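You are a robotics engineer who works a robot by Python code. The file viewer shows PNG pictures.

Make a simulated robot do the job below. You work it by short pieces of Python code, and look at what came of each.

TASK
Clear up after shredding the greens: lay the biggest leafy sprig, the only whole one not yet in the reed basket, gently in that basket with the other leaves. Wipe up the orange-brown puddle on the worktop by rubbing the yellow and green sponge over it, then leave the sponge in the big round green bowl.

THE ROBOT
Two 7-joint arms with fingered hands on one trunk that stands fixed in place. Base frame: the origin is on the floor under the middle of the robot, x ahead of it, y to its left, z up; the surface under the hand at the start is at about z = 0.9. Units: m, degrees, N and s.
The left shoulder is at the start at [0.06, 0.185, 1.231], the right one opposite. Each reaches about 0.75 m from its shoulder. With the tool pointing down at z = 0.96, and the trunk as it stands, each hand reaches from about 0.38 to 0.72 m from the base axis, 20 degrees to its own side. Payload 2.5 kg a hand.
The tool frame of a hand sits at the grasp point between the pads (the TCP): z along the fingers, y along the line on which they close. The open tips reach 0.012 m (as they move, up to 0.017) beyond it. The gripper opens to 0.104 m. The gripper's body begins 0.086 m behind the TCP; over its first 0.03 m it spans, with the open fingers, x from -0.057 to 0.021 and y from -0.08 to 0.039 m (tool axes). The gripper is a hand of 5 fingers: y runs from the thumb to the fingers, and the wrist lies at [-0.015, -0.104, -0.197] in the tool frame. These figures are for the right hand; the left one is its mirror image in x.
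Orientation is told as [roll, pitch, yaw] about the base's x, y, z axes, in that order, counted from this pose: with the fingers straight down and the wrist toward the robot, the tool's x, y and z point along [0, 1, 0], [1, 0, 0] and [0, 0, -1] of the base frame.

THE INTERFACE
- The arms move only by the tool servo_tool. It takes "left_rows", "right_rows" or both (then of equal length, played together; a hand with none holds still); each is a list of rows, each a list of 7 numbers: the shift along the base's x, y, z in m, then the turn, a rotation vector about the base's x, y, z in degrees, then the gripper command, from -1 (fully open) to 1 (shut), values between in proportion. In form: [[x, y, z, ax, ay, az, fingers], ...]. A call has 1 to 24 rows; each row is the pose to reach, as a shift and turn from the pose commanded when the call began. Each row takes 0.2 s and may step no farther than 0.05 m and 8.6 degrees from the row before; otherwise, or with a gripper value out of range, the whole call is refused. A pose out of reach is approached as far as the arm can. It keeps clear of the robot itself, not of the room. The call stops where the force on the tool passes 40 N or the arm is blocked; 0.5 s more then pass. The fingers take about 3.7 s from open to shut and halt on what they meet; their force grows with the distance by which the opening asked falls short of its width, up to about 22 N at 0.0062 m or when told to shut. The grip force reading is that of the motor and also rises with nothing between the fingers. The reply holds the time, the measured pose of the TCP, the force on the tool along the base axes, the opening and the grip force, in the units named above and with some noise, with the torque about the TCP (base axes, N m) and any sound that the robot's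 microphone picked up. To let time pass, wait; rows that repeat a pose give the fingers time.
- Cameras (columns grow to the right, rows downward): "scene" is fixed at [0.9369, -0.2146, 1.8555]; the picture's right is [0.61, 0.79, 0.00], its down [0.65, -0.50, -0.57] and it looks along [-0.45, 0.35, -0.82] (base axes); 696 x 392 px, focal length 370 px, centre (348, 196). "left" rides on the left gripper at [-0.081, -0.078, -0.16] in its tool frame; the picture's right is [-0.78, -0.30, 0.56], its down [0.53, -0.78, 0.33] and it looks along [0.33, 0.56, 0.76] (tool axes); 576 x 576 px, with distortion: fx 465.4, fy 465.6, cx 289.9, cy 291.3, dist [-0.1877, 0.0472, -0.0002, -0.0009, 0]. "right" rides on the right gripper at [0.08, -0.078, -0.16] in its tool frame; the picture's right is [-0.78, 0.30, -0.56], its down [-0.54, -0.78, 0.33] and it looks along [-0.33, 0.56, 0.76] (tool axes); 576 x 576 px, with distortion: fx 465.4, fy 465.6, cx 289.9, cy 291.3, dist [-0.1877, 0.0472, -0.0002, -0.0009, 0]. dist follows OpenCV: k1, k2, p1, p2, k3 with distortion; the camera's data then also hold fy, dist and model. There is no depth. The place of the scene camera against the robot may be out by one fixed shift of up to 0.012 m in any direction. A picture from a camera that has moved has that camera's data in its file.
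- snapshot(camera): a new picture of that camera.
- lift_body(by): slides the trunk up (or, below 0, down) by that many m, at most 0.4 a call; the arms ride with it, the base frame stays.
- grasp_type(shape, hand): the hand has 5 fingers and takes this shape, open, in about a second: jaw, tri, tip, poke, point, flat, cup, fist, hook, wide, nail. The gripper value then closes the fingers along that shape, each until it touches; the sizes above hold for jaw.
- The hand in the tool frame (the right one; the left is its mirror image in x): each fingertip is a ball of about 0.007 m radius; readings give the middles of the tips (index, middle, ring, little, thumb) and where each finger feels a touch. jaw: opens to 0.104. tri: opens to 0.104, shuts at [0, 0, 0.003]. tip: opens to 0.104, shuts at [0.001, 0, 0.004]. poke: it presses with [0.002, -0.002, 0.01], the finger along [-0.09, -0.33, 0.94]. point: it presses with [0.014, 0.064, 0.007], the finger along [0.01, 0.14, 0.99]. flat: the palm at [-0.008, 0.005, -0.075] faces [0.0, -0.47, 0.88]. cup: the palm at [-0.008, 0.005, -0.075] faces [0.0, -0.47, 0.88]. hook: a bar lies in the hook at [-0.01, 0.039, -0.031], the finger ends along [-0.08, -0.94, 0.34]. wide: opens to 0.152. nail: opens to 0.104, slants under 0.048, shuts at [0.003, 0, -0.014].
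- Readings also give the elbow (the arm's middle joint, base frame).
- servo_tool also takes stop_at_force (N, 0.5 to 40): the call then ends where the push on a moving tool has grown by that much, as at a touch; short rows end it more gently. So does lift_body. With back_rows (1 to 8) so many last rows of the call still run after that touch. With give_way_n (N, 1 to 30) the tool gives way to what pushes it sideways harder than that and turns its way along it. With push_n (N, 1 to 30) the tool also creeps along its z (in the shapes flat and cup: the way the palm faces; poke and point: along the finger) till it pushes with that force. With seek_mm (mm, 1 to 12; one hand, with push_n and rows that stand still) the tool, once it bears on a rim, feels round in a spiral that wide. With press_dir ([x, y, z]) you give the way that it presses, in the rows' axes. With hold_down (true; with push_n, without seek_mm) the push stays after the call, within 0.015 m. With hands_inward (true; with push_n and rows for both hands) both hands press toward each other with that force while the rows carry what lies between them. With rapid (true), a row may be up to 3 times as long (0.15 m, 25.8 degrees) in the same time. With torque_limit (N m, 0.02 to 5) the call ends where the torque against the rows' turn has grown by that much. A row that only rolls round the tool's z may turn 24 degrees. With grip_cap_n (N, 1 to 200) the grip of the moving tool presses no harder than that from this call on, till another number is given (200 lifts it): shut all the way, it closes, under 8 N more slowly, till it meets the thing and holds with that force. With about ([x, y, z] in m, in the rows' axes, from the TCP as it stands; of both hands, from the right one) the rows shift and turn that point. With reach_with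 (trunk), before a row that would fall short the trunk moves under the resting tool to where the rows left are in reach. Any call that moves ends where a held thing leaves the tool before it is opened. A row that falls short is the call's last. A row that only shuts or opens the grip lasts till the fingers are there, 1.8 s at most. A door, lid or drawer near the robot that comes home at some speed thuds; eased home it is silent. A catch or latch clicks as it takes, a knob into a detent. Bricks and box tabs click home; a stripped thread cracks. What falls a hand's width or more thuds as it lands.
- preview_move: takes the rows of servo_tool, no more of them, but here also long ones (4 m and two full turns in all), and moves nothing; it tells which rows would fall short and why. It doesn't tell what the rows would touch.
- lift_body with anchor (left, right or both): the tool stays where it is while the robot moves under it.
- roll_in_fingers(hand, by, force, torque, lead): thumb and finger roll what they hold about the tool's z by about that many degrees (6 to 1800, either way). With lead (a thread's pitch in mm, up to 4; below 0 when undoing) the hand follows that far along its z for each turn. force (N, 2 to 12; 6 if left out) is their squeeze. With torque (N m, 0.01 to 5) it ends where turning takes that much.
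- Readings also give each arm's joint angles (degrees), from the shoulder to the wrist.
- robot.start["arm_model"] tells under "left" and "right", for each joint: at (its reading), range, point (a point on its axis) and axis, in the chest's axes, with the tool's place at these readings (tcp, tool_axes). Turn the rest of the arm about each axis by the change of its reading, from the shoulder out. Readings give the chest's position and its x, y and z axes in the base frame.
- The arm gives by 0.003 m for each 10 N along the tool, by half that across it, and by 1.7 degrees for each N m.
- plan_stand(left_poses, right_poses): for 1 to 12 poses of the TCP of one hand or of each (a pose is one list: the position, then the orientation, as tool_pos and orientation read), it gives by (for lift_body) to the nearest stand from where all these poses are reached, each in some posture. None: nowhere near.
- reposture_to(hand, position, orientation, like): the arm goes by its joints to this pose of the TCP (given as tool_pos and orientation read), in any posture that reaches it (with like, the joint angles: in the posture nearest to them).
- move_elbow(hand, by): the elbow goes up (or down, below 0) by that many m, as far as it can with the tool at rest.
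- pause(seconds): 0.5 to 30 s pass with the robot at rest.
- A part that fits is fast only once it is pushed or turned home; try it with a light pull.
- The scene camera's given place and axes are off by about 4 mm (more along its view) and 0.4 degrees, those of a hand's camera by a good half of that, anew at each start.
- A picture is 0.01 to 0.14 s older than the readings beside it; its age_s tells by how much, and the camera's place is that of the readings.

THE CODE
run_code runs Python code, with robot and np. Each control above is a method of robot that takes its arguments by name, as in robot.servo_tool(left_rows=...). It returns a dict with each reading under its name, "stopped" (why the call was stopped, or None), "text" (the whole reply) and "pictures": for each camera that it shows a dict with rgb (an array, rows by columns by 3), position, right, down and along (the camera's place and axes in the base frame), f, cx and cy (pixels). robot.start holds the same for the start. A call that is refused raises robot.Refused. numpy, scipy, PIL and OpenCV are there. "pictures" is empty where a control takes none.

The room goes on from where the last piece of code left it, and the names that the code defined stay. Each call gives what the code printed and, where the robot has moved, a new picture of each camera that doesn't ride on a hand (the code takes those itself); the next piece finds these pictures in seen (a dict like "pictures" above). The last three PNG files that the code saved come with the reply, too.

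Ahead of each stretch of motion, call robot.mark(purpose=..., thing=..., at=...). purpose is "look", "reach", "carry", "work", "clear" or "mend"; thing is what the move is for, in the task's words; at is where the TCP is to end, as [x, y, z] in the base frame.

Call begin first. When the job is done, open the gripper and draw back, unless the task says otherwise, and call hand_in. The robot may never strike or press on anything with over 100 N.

Request:
begin()

```text
The code runs in /workdir/runs/start0.
clock: 0.0
left_tool_pos: [0.2661, 0.3833, 1.283]
left_orientation: [-0.1, 0.0, 0.1]
left_ft_force: [0.7, -0.3, 0.1]
left_torque: [0.0, 0.0, -0.01]
left_gripper_width: 0.1036
left_grip_force: 0.1
left_shape: jaw
left_fingertips: [[-0.0065, 0.0579, 0.0035], [0.0104, 0.0591, 0.0043], [0.0269, 0.0596, -0.0002], [0.0429, 0.0577, -0.0189], [0.0003, -0.0589, 0.0024]]
left_joint angles: [56.8, 118.0, -11.0, 107.7, 118.2, -91.7, 10.6]
left_elbow: [-0.0322, 0.4275, 1.3143]
right_tool_pos: [0.3797, 0.0457, 1.258]
right_orientation: [0.1, 0.1, 0.0]
right_ft_force: [0.3, -0.5, -0.5]
right_torque: [0.01, -0.03, 0.01]
right_gripper_width: 0.1038
right_grip_force: 0.1
right_shape: jaw
right_fingertips: [[0.0061, 0.0579, 0.0027], [-0.0119, 0.0586, 0.004], [-0.028, 0.0594, 0.0006], [-0.0435, 0.0571, -0.0186], [-0.0003, -0.059, 0.0028]]
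right_joint angles: [134.7, 12.7, -87.9, 97.8, -82.1, 92.7, -94.4]
right_elbow: [0.2491, -0.2254, 1.4197]
trunk travel left (down, up): [-0.786, 0.064]
chest position: [0.002, 0.0025, 1.2304]
chest axes: [[1.0, 0.0, -0.0021], [0.0, 1.0, -0.002], [0.0021, 0.002, 1.0]]
at 0 s; pictures: scene
```

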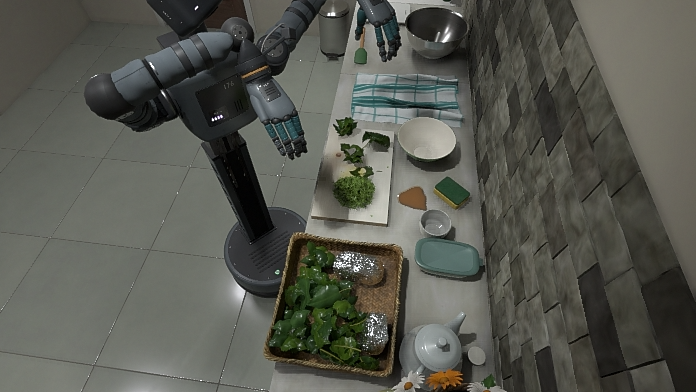

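```python
from PIL import Image
import cv2
print(robot.start.keys())
p=robot.start['pictures']['scene']
print({k:v for k,v in p.items() if k!='rgb'})
im=Image.fromarray(p['rgb'])
im.crop((240,60,520,392)).resize((1120,1328),Image.LANCZOS).save('a.png')
for c in ['left','right']:
    r=robot.snapshot(camera=c)
    q=r['pictures'][c]
    print({k:v for k,v in q.items() if k!='rgb'})
    Image.fromarray(q['rgb']).resize((1152,1152),Image.LANCZOS).save(c+'.png')
    globals()['s0_'+c]=q
print(robot.start['arm_model'])
```

```text
dict_keys(['stopped', 'text', 'clock', 'left_tool_pos', 'left_orientation', 'left_ft_force', 'left_torque', 'left_gripper_width', 'left_grip_force', 'left_shape', 'left_fingertips', 'left_joint angles', 'left_elbow', 'right_tool_pos', 'right_orientation', 'right_ft_force', 'right_torque', 'right_gripper_width', 'right_grip_force', 'right_shape', 'right_fingertips', 'right_joint angles', 'right_elbow', 'trunk travel left (down, up)', 'chest position', 'chest axes', 'pictures', 'arm_model'])
{'position': array([ 0.9369, -0.2146,  1.8555]), 'right': array([0.6105, 0.792 , 0.    ]), 'down': array([ 0.6485, -0.4998, -0.5742]), 'along': array([-0.4548,  0.3505, -0.8187]), 'f': 370.0, 'cx': 348.0, 'cy': 196.0, 'age_s': 0.028}
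{'position': array([0.1903, 0.3047, 1.4432]), 'right': array([-0.2934, -0.7776, -0.5562]), 'down': array([-0.7779,  0.5323, -0.3339]), 'along': array([ 0.5557,  0.3347, -0.7611]), 'f': 465.4, 'cx': 289.9, 'cy': 291.3, 'fy': 465.6, 'dist': array([-0.1877,  0.0472, -0.0002, -0.0009,  0.    ]), 'model': 'radial', 'age_s': 0.033}
{'position': array([0.3002, 0.1258, 1.4178]), 'right': array([ 0.2962, -0.7758,  0.5572]), 'down': array([-0.7777, -0.5346, -0.3309]), 'along': array([ 0.5545, -0.3352, -0.7616]), 'f': 465.4, 'cx': 289.9, 'cy': 291.3, 'fy': 465.6, 'dist': array([-0.1877,  0.0472, -0.0002, -0.0009,  0.    ]), 'model': 'radial', 'age_s': 0.031}
{'left': {'at': [56.79, 118.04, -11.02, 107.66, 118.22, -91.66, 10.55], 'range': [[-66.0, 170.0], [-23.0, 147.0], [-147.0, 147.0], [2.0, 144.0], [-164.0, 164.0], [-115.0, 115.0], [-172.0, 172.0]], 'point': [[0.0575, 0.1223, 0.0003], [0.0575, 0.1825, 0.0005], [0.0256, 0.2539, 0.0214], [-0.0353, 0.4224, 0.0849], [0.0237, 0.4248, 0.1446], [0.1563, 0.393, 0.2517], [0.1896, 0.3932, 0.2079]], 'axis': [[0.0, -1.0, -0.002], [0.546, -0.0017, 0.8378], [0.3939, -0.8821, -0.2585], [0.6214, 0.4628, -0.6322], [-0.7649, 0.1833, -0.6175], [-0.1441, -0.983, -0.1133], [-0.6054, -0.003, 0.7959]], 'slides': [False, False, False, False, False, False, False], 'tcp': [0.2617, 0.3787, 0.0549], 'tool_axes': [[-0.0016, 1.0, 0.0025], [1.0, 0.0016, 0.0045], [0.0045, 0.0025, -1.0]]}, 'right': {'at': [134.74, 12.66, -87.86, 97.85, -82.05, 92.65, -94.43], 'range': [[-66.0, 170.0], [-23.0, 147.0], [-147.0, 147.0], [2.0, 144.0], [-164.0, 164.0], [-115.0, 115.0], [-172.0, 172.0]], 'point': [[0.0575, -0.1273, -0.0002], [0.0575, -0.1875, -0.0003], [0.1135, -0.2054, 0.0554], [0.2468, -0.2276, 0.1891], [0.2635, -0.148, 0.2103], [0.2693, 0.0246, 0.2255], [0.3026, 0.0248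, 0.1817]], 'axis': [[0.0, -1.0, -0.002], [0.7054, 0.0014, -0.7088], [0.6916, -0.2206, 0.6878], [-0.7107, -0.0379, 0.7025], [0.0333, 0.9956, 0.0874], [-0.7942, 0.0794, -0.6024], [0.6045, 0.0032, -0.7966]], 'slides': [False, False, False, False, False, False, False], 'tcp': [0.3744, 0.0404, 0.0286], 'tool_axes': [[-0.0003, 1.0, 0.0038], [1.0, 0.0003, 0.0034], [0.0034, 0.0038, -1.0]]}}
at 0 s; pictures: a.png, left.png, right.png
```

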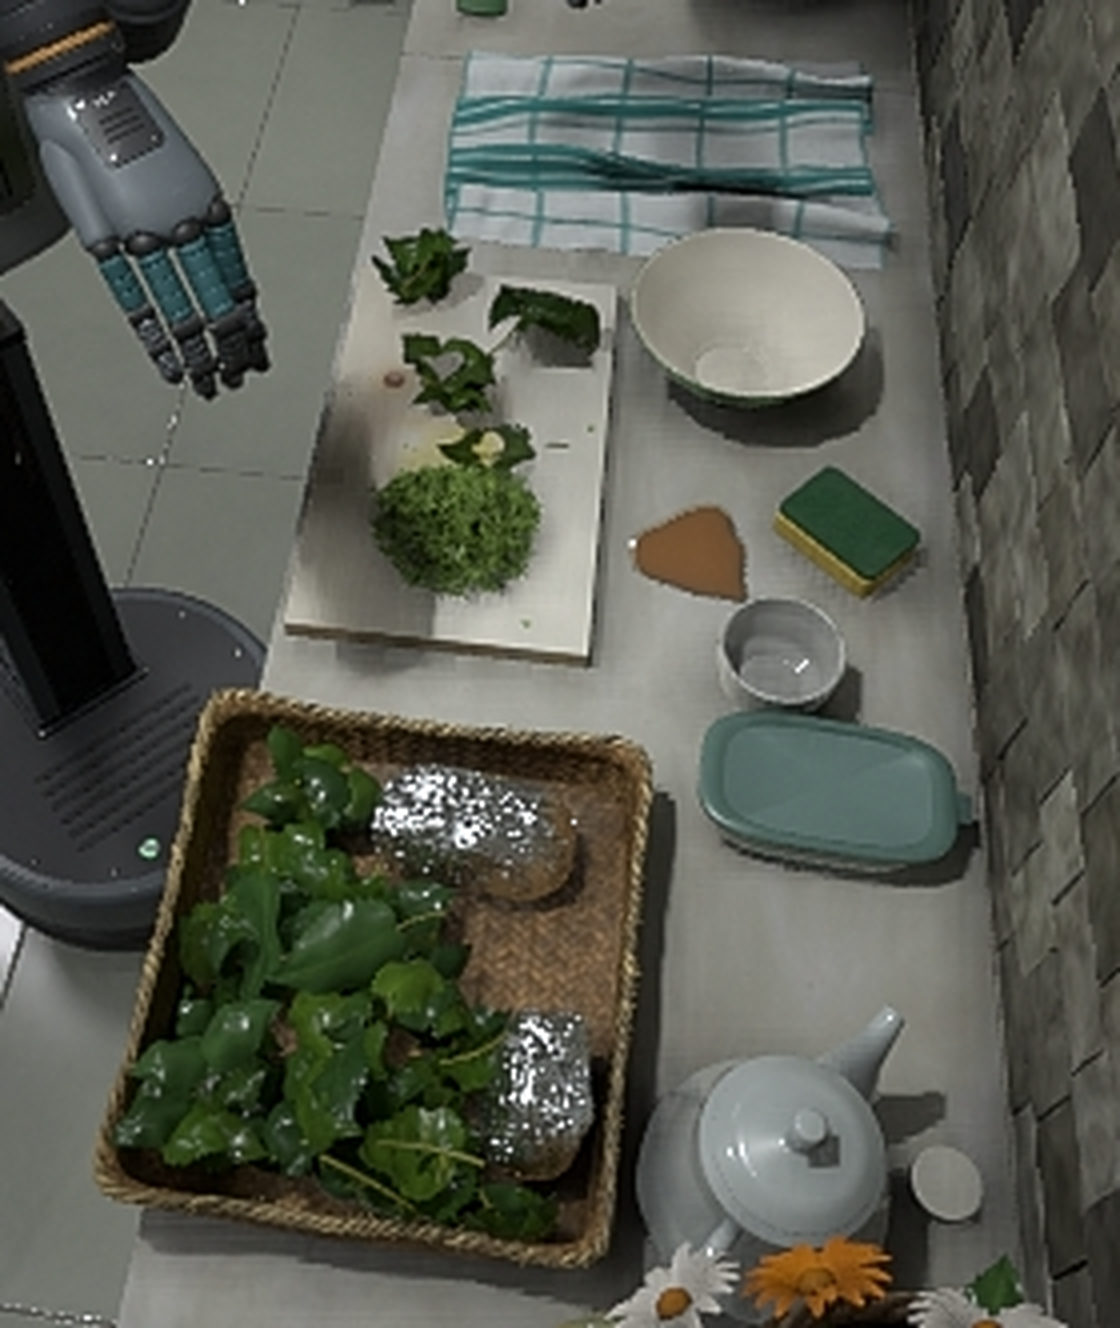

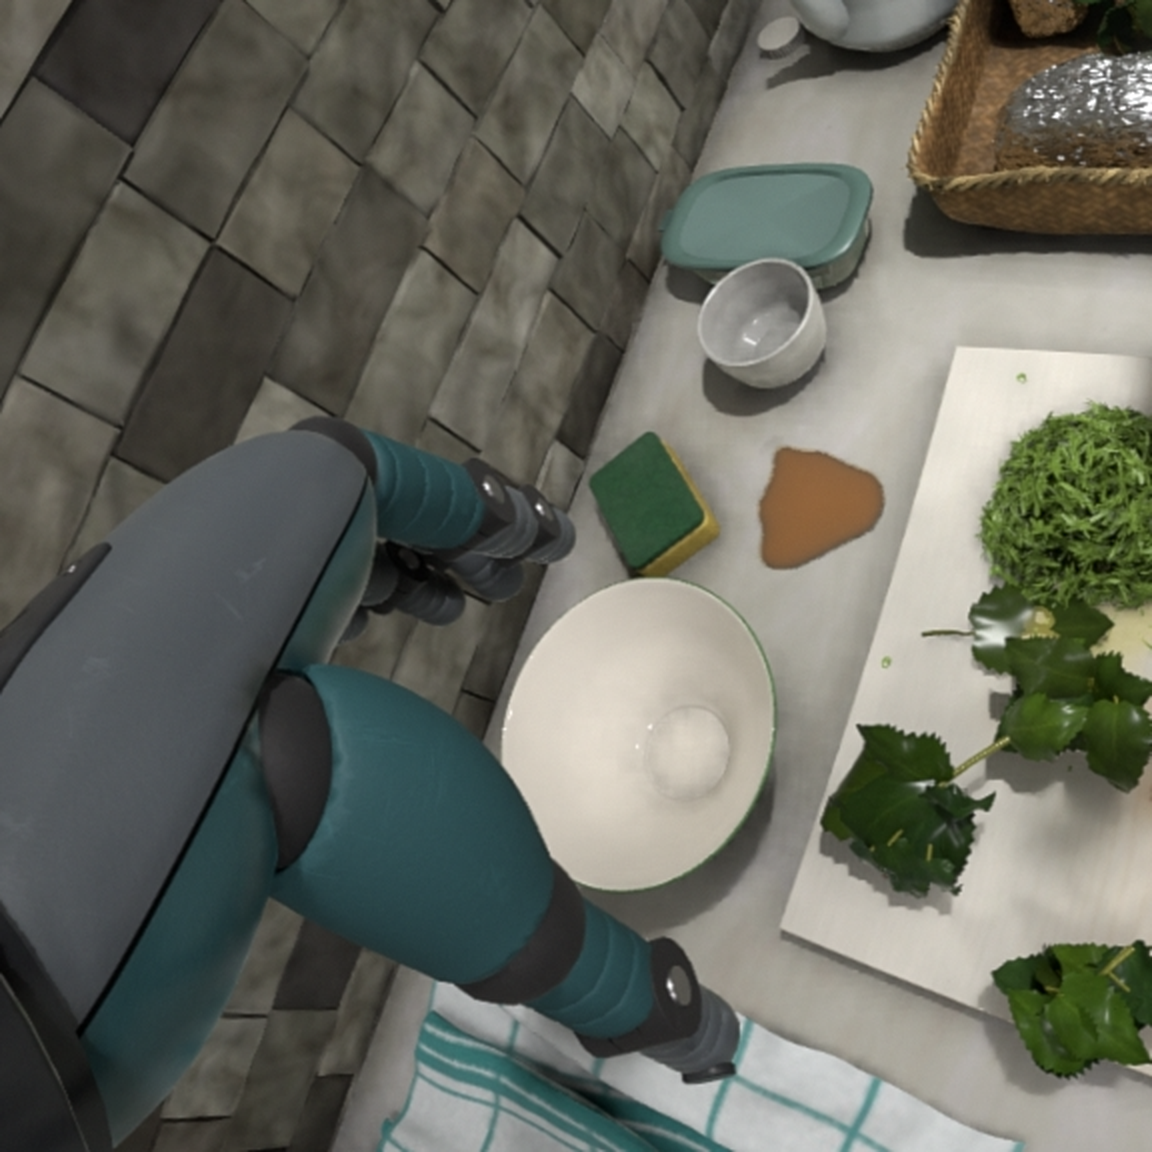

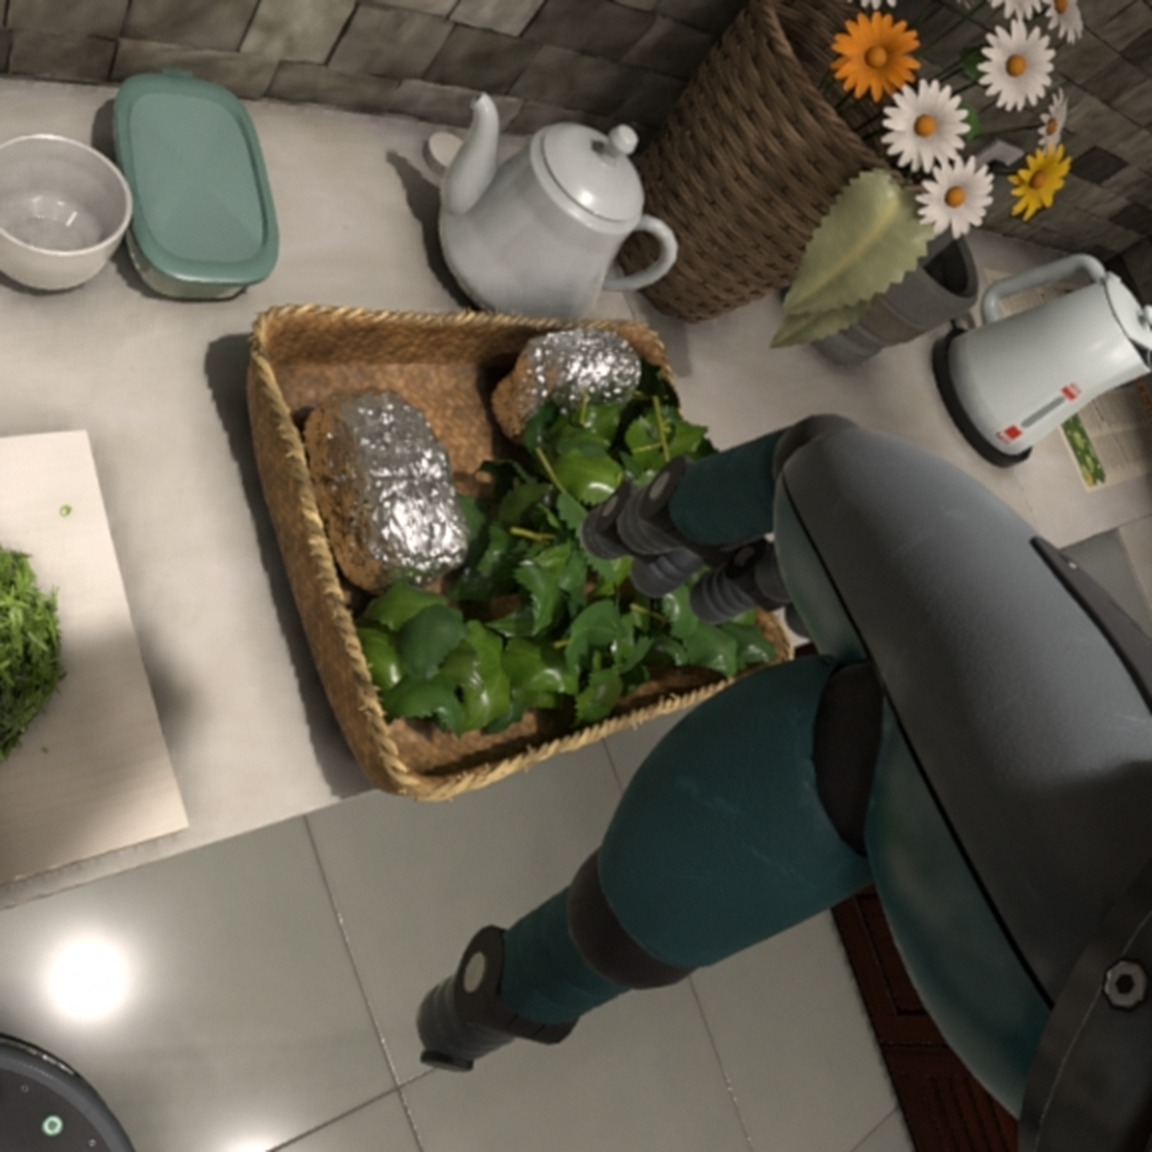

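```python
def ray(q,u,v):
    fx=q['f']; fy=q.get('fy',fx)
    if 'dist' in q:
        K=np.array([[fx,0,q['cx']],[0,fy,q['cy']],[0,0,1]])
        xy=cv2.undistortPointsIter(np.array([[[u,v]]],float),K,np.array(q['dist']),None,None,(3,50,1e-9))[0,0]
    else: xy=np.array([(u-q['cx'])/fx,(v-q['cy'])/fy])
    d=np.array(q['along'])+xy[0]*np.array(q['right'])+xy[1]*np.array(q['down'])
    return np.array(q['position']),d/np.linalg.norm(d)
def onz(q,u,v,z):
    o,d=ray(q,u,v); return o+d*(z-o[2])/d[2]
def proj(q,P):
    d=np.array(P,float)-q['position']
    z=d@q['along']; x=d@q['right']/z; y=d@q['down']/z
    if 'dist' in q:
        k1,k2,p1,p2,k3=q['dist']; r2=x*x+y*y; s=1+k1*r2+k2*r2*r2
        x,y=x*s+2*p1*x*y+p2*(r2+2*x*x), y*s+p1*(r2+2*y*y)+2*p2*x*y
    return np.array([q['cx']+q['f']*x,q['cy']+q.get('fy',q['f'])*y]).T
def tri(*obs):
    A=np.zeros((3,3));b=np.zeros(3);R=[ray(*o) for o in obs]
    for o,d in R:
        M=np.eye(3)-np.outer(d,d);A+=M;b+=M@o
    P=np.linalg.solve(A,b)
    return P.round(4),[round(float(np.linalg.norm(np.cross(P-o,d))),4) for o,d in R]
def avg(cam,n=6):
    L=[robot.snapshot(camera=cam)['pictures'][cam] for i in range(n)]
    q=dict(L[-1]); q['rgb']=np.mean([l['rgb'].astype(float) for l in L],0).round().astype(np.uint8)
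    for k in ['position','right','down','along']: q[k]=np.mean([l[k] for l in L],0)
    return q
def crop(q,box,s,fn,gam=1.0,grid=True):
    a=q['rgb'] if isinstance(q,dict) else q
    a=(255*(a/255.)**gam).astype(np.uint8)
    im=Image.fromarray(a).crop(box); im=im.resize((im.width*s,im.height*s),Image.BICUBIC)
    a=np.array(im)
    if grid:
        st=10 if s>=6 else 20 if s>=3 else 50
        for u in range((box[0]//st+1)*st,box[2],st):
            X=int((u-box[0]+.5)*s); cv2.line(a,(X,0),(X,8),(255,0,0),1); cv2.putText(a,str(u),(X-12,20),0,.4,(255,0,0),1)
        for v in range((box[1]//st+1)*st,box[3],st):
            Y=int((v-box[1]+.5)*s); cv2.line(a,(0,Y),(8,Y),(255,0,0),1); cv2.putText(a,str(v),(10,Y+4),0,.4,(255,0,0),1)
    Image.fromarray(a).save(fn)
S0=avg('scene');L0=avg('left');R0=avg('right')
crop(S0,(315,105,405,215),11,'a.png',0.7)
crop(L0,(380,270,576,560),4,'b.png',0.7)
crop(S0,(0,0,696,392),2,'c.png',0.8)
print(robot.snapshot(camera='scene')['clock'])
```

```text
Traceback (most recent call last):
  File "code2", line 46, in <module>
    print(robot.snapshot(camera='scene')['clock'])
          ~~~~~~~~~~~~~~~~~~~~~~~~~~~~~~^^^^^^^^^
KeyError: 'clock'
at 0 s; pictures: a.png, b.png, c.png
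```

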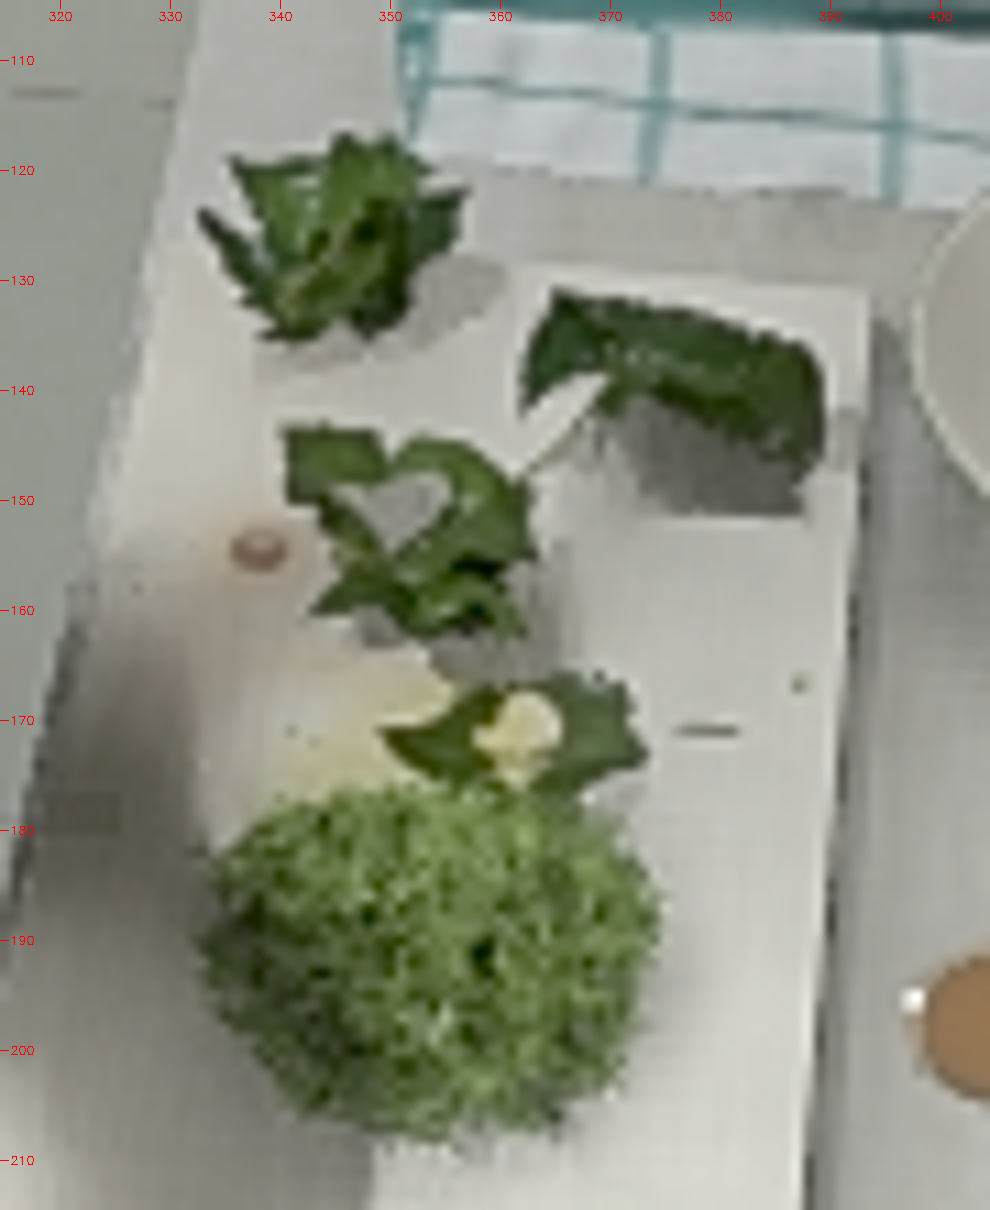

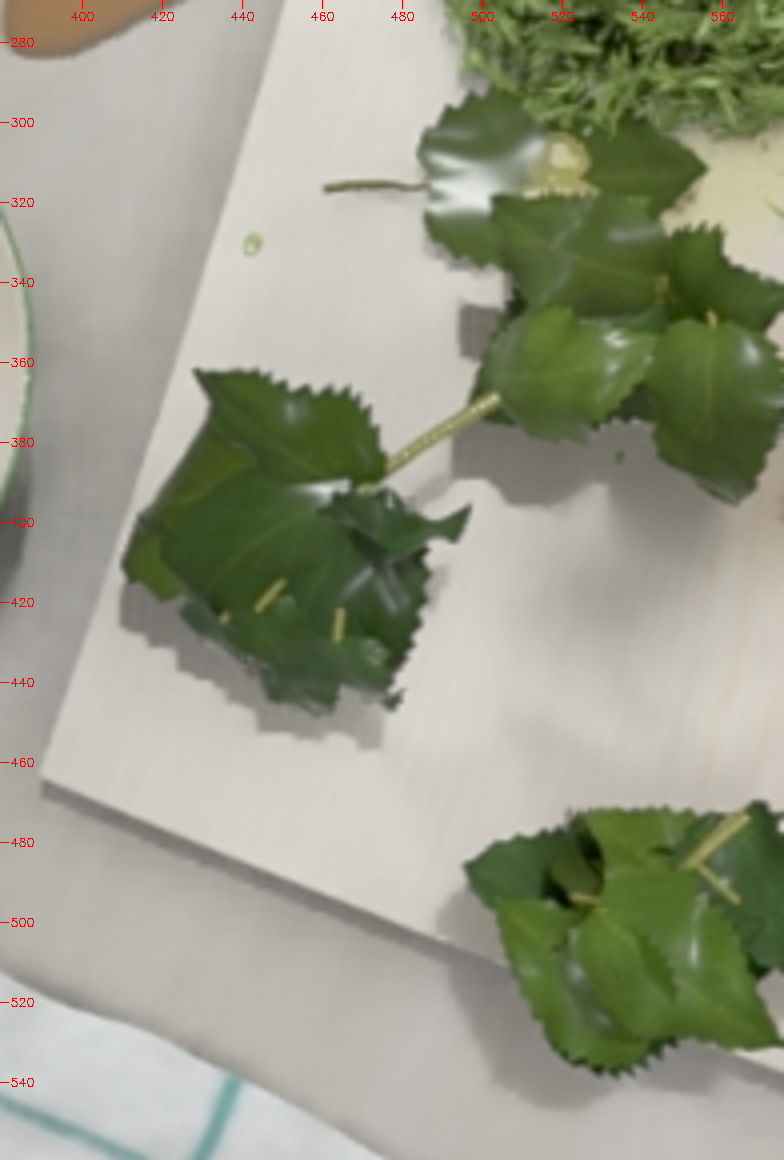

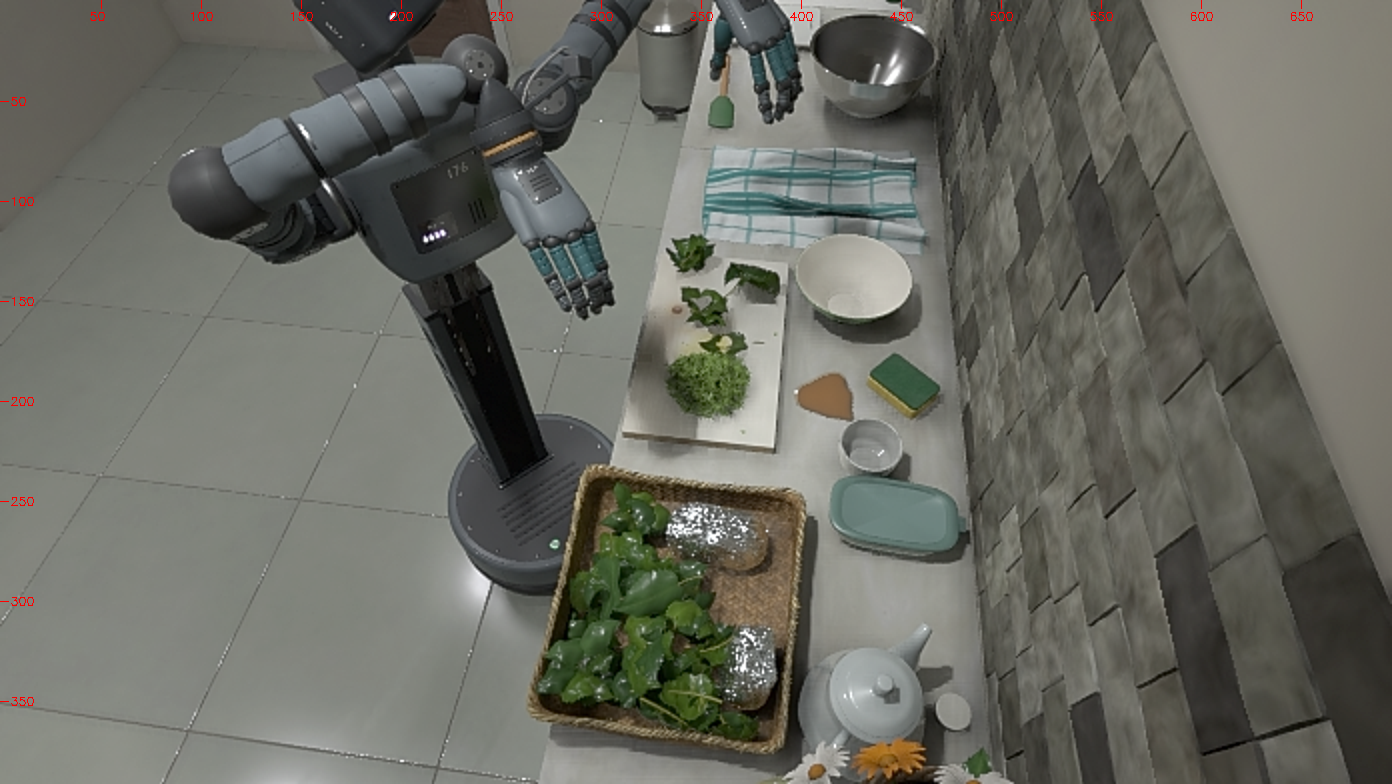

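```python
print('board far-left corner',tri((S0,393.5,131),(L0,390,463.5)))
print('board far-right corner',tri((S0,386.7,223.7),(L0,477.5,173.3),(R0,42.5,215)))
print('board near-right',tri((S0,311,215.5),(R0,94,412.5)))
print('speck',tri((S0,387.2,166.6),(L0,442.5,330.5)))
print('speck2',tri((S0,371,215.5),(L0,510.5,188.5),(R0,32.5,255)))
print('D stem end',tri((S0,381.6,171),(L0,460.5,316.5)))
print('puddle corner',tri((S0,426,209),(L0,389.5,224)))
print('stem B',tri((S0,368.5,142),(L0,476,387)))
print('stem C',tri((S0,361.5,148),(L0,503,369)))
def topview(q,z,x0,x1,y0,y1,res=0.0005,gam=0.7):
    xs=np.arange(x1,x0,-res); ys=np.arange(y1,y0,-res)
    X,Y=np.meshgrid(xs,ys,indexing='ij')
    P=np.stack([X.ravel(),Y.ravel(),np.full(X.size,z)],1)
    uv=proj(q,P).reshape(*X.shape,2).astype(np.float32)
    a=cv2.remap(q['rgb'],uv[...,0],uv[...,1],cv2.INTER_CUBIC)
    a=(255*(a/255.)**gam).astype(np.uint8)
    for x in np.arange(np.ceil(x0*20)/20,x1,.05):
        r=int((x1-x)/res); cv2.putText(a,'x%.2f'%x,(0,r+4),0,.45,(255,0,0),1)
        for y in np.arange(np.ceil(y0*20)/20,y1,.05):
            c=int((y1-y)/res); cv2.drawMarker(a,(c,r),(255,0,0),0,7)
    for y in np.arange(np.ceil(y0*20)/20,y1,.05):
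        c=int((y1-y)/res); cv2.putText(a,'y%.2f'%y,(c-20,12),0,.45,(255,0,0),1)
    return a
Image.fromarray(topview(S0,0.92,0.15,0.75,-0.05,0.55)).save('a.png')
Image.fromarray(topview(L0,0.92,0.15,0.75,-0.05,0.55)).save('b.png')
```

```text
board far-left corner (array([0.2892, 0.4925, 0.9131]), [0.0034, 0.0034])
board far-right corner (array([0.5621, 0.2232, 0.9099]), [0.0033, 0.0037, 0.0012])
board near-right (array([0.3984, 0.0602, 0.9057]), [0.0009, 0.0009])
speck (array([0.3999, 0.3665, 0.9139]), [0.0035, 0.0035])
speck2 (array([0.5129, 0.2036, 0.9125]), [0.0035, 0.0035, 0.0012])
D stem end (array([0.4032, 0.3396, 0.9142]), [0.0036, 0.0036])
puddle corner (array([0.5894, 0.3611, 0.8929]), [0.002, 0.002])
stem B (array([0.3097, 0.3583, 0.96  ]), [0.0034, 0.0034])
stem C (array([0.3134, 0.326 , 0.9555]), [0.0035, 0.0035])
at 0 s; pictures: a.png, b.png
```

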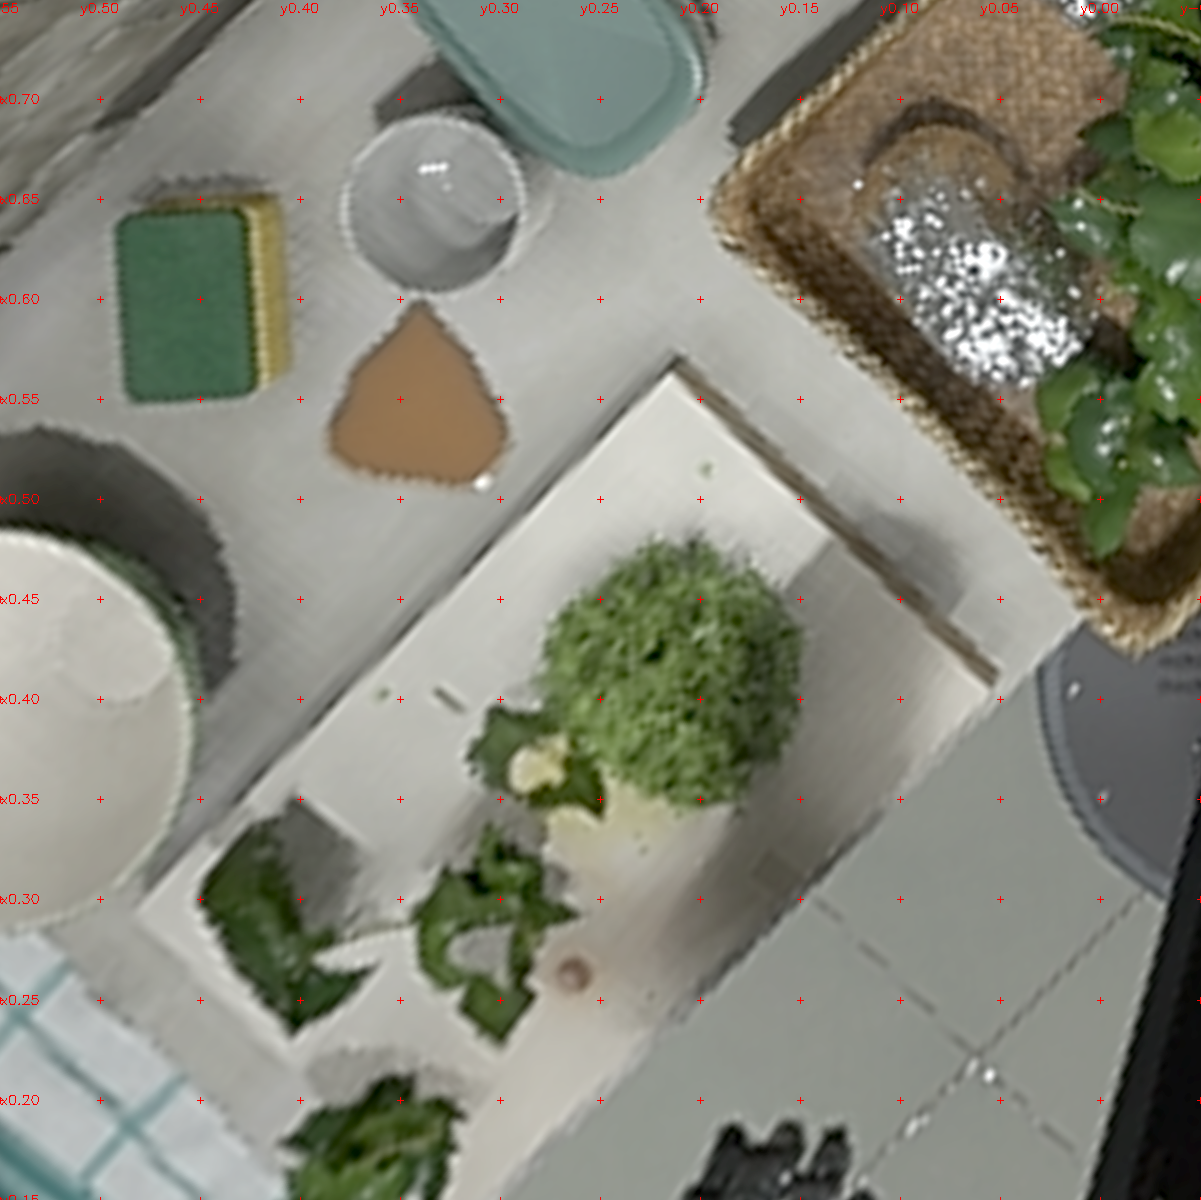

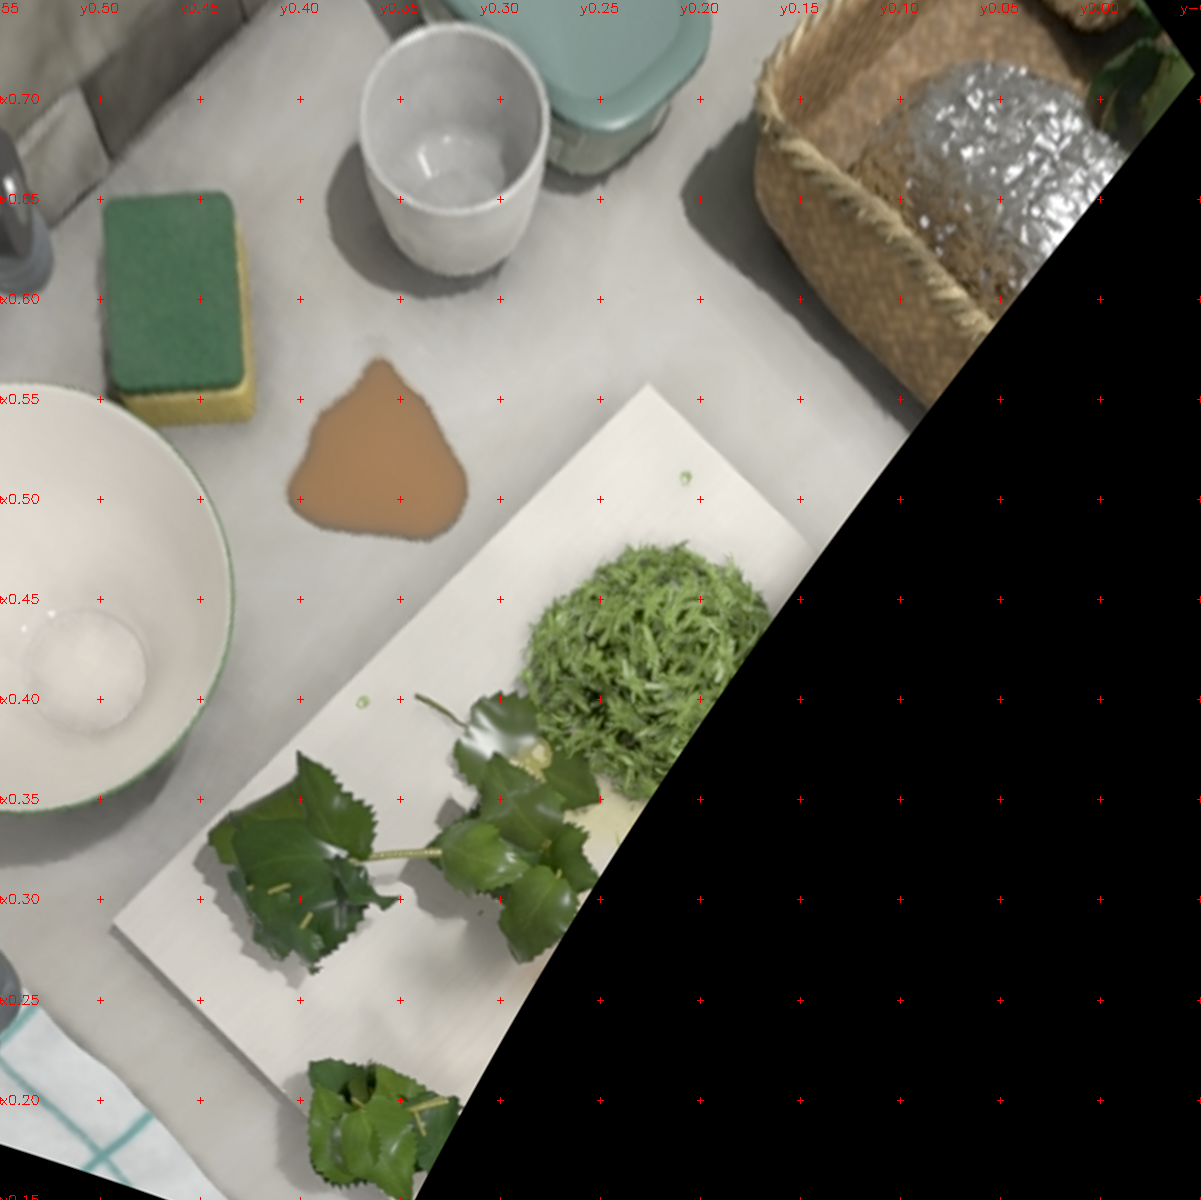

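```python
crop(L0,(400,340,520,460),9,'a.png',0.5)
crop(L0,(470,285,576,405),9,'b.png',0.5)
crop(R0,(160,160,400,400),5,'c.png',0.6)
```

```text
at 0 s; pictures: a.png, b.png, c.png
```

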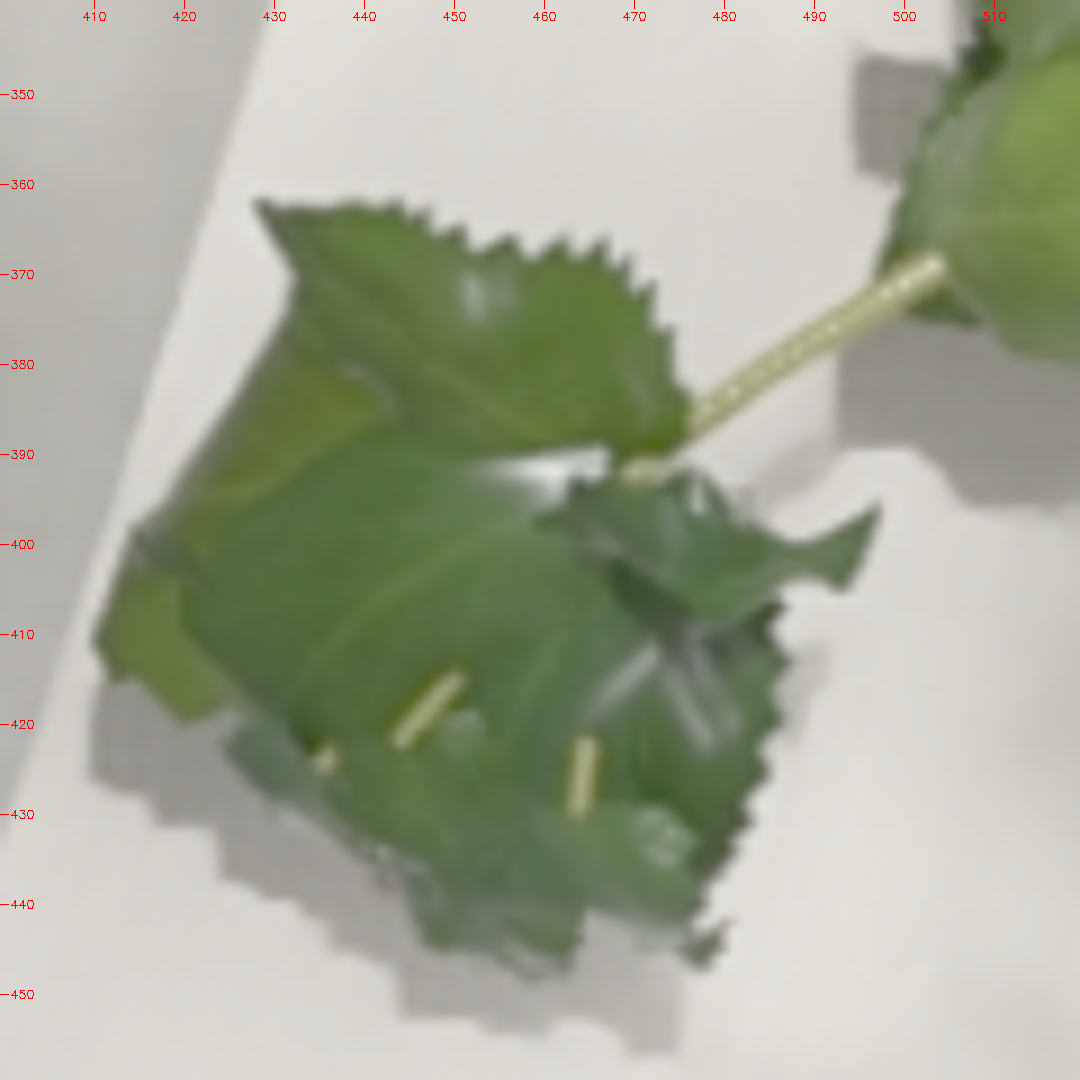

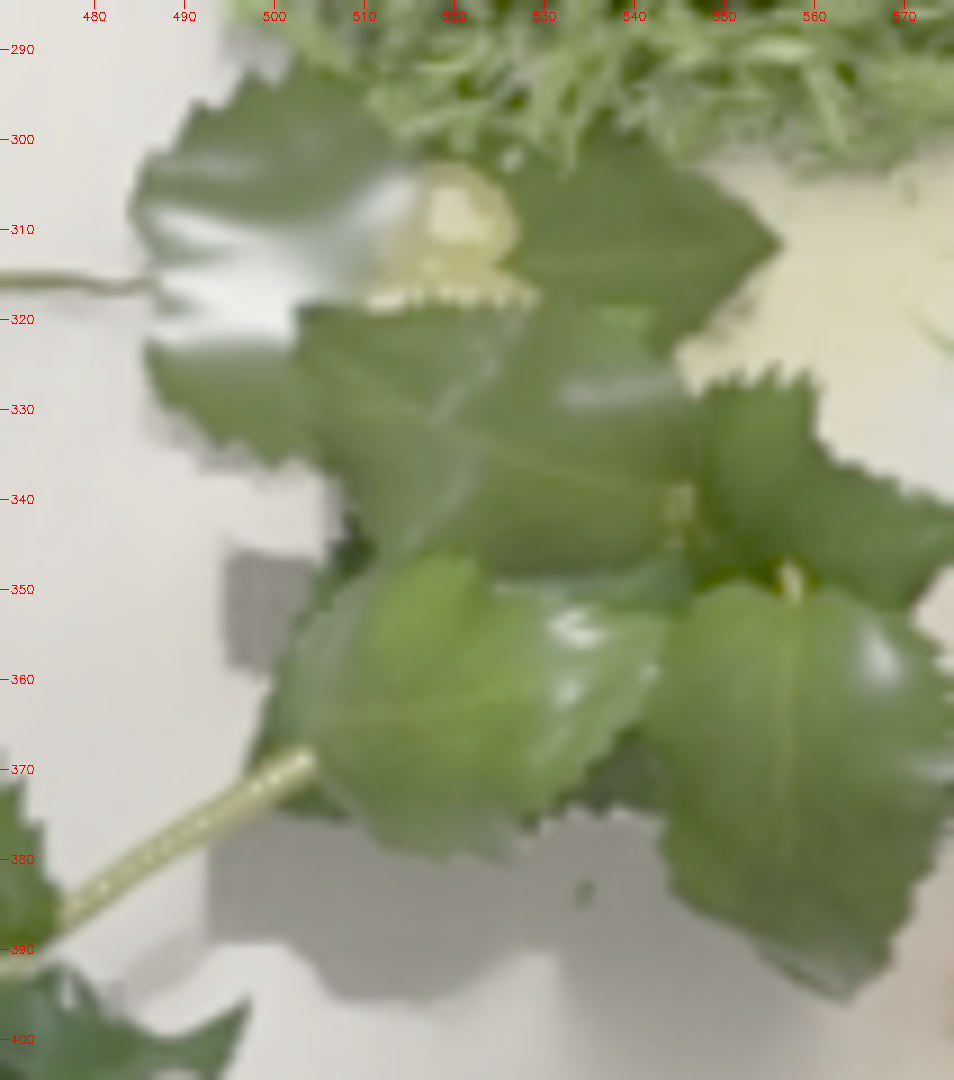

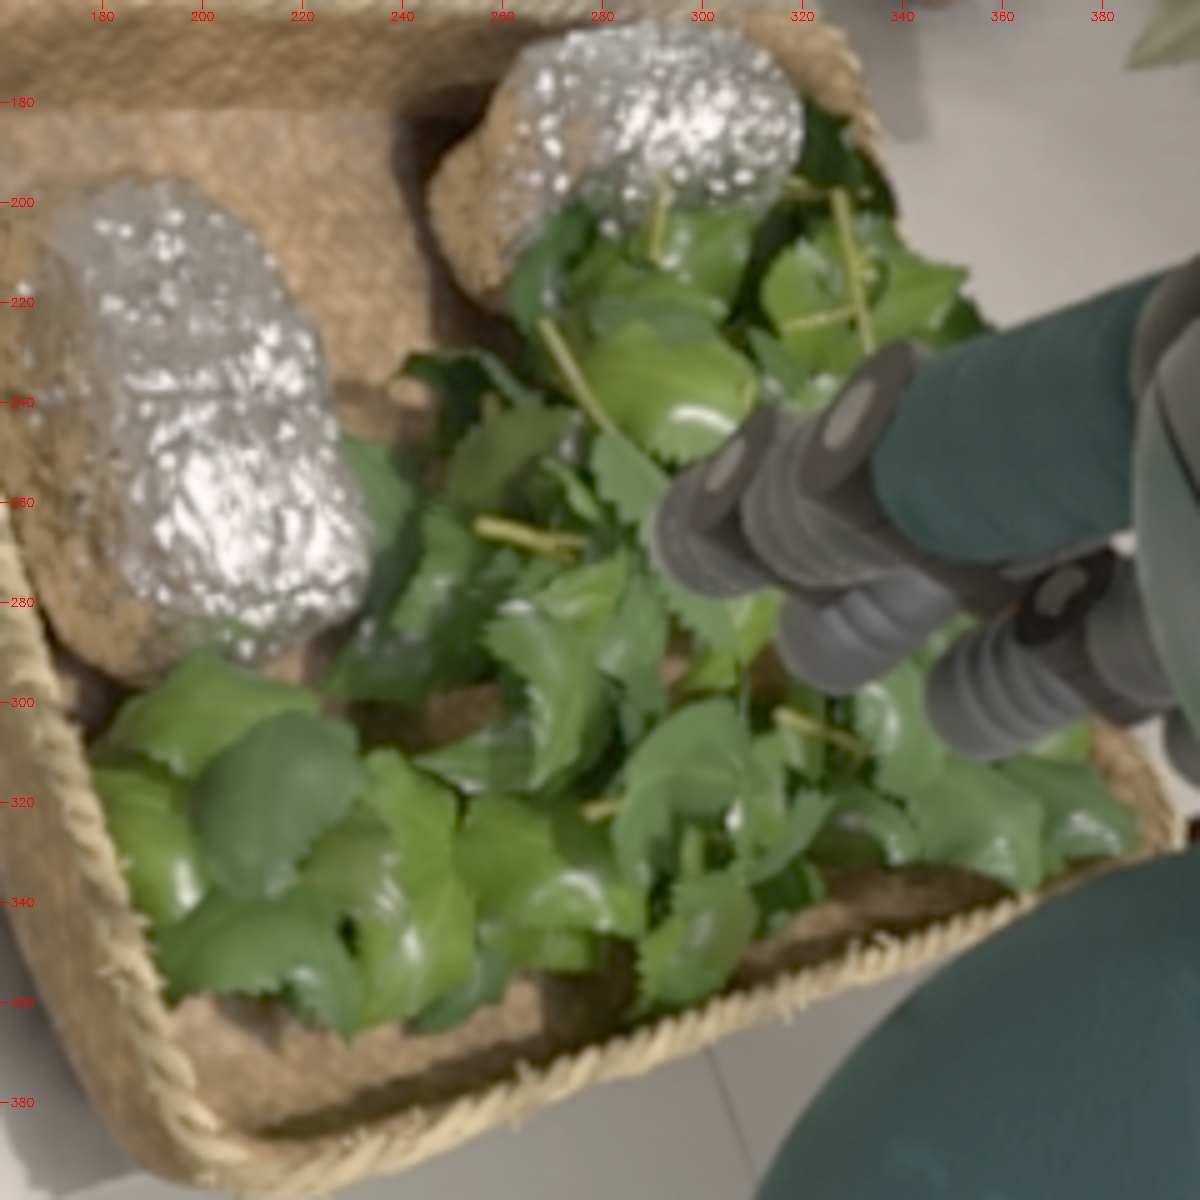

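```python
print('B tip',tri((S0,386.5,149),(L0,428,362)))
print('B small tip',tri((S0,362,142),(L0,497,396)))
print('B low tip',tri((S0,365,131),(L0,478,446)))
print('C tip near',tri((S0,340.5,143.5),(L0,563,395.5)))
print('C tip far',tri((S0,362.5,162),(L0,502.5,319)))
print('A tip',tri((S0,357,122),(L0,495.5,485)))
print('A tip2',tri((S0,335.5,119),(L0,573,531)))
print('D tip',tri((S0,349.5,171.5),(L0,556,311.5)))
crop(S0,(255,220,415,385),7,'a.png',0.7)
crop(R0,(110,140,410,410),4,'b.png',0.7)
crop(S0,(385,105,495,285),7,'c.png',0.7)
for pose in [[0.31,0.35,0.94,0,0,0],[0.31,0.35,0.94,0,0,45],[0.31,0.35,0.94,0,0,90],[0.31,0.35,0.94,0,0,-45],[0.6,-0.05,1.0,0,0,0],[0.6,-0.05,1.0,0,0,-30],[0.7,0.0,0.98,0,0,-20],[0.72,0.03,0.96,0,-20,-20],[0.6,0.46,0.91,0,0,0],[0.6,0.46,0.91,0,0,90],[0.6,0.46,0.91,0,0,45]]:
    r=robot.plan_stand(left_poses=[pose]); print(pose,r['text'])
```

```text
B tip (array([0.3623, 0.3925, 0.9495]), [0.0038, 0.0038])
B small tip (array([0.2926, 0.3447, 0.9543]), [0.0034, 0.0034])
B low tip (array([0.2578, 0.3853, 0.9527]), [0.0029, 0.0029])
C tip near (array([0.2593, 0.2857, 0.9574]), [0.0074, 0.0074])
C tip far (array([0.3596, 0.2973, 0.9499]), [0.0069, 0.0069])
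A tip (array([0.2158, 0.3844, 0.963 ]), [0.0035, 0.0035])
A tip2 (array([0.1497, 0.341 , 0.9517]), [0.0032, 0.0032])
D tip (array([0.3471, 0.2488, 0.9241]), [0.0022, 0.0022])
[0.31, 0.35, 0.94, 0, 0, 0] by: 0.0
[0.31, 0.35, 0.94, 0, 0, 45] by: 0.0
[0.31, 0.35, 0.94, 0, 0, 90] by: 0.0
[0.31, 0.35, 0.94, 0, 0, -45] by: 0.0
[0.6, -0.05, 1.0, 0, 0, 0] by: 0.0
[0.6, -0.05, 1.0, 0, 0, -30] by: 0.0
[0.7, 0.0, 0.98, 0, 0, -20] by: None
[0.72, 0.03, 0.96, 0, -20, -20] by: None
[0.6, 0.46, 0.91, 0, 0, 0] by: None
[0.6, 0.46, 0.91, 0, 0, 90] by: None
[0.6, 0.46, 0.91, 0, 0, 45] by: None
at 0 s; pictures: scene, a.png, b.png, c.png
```

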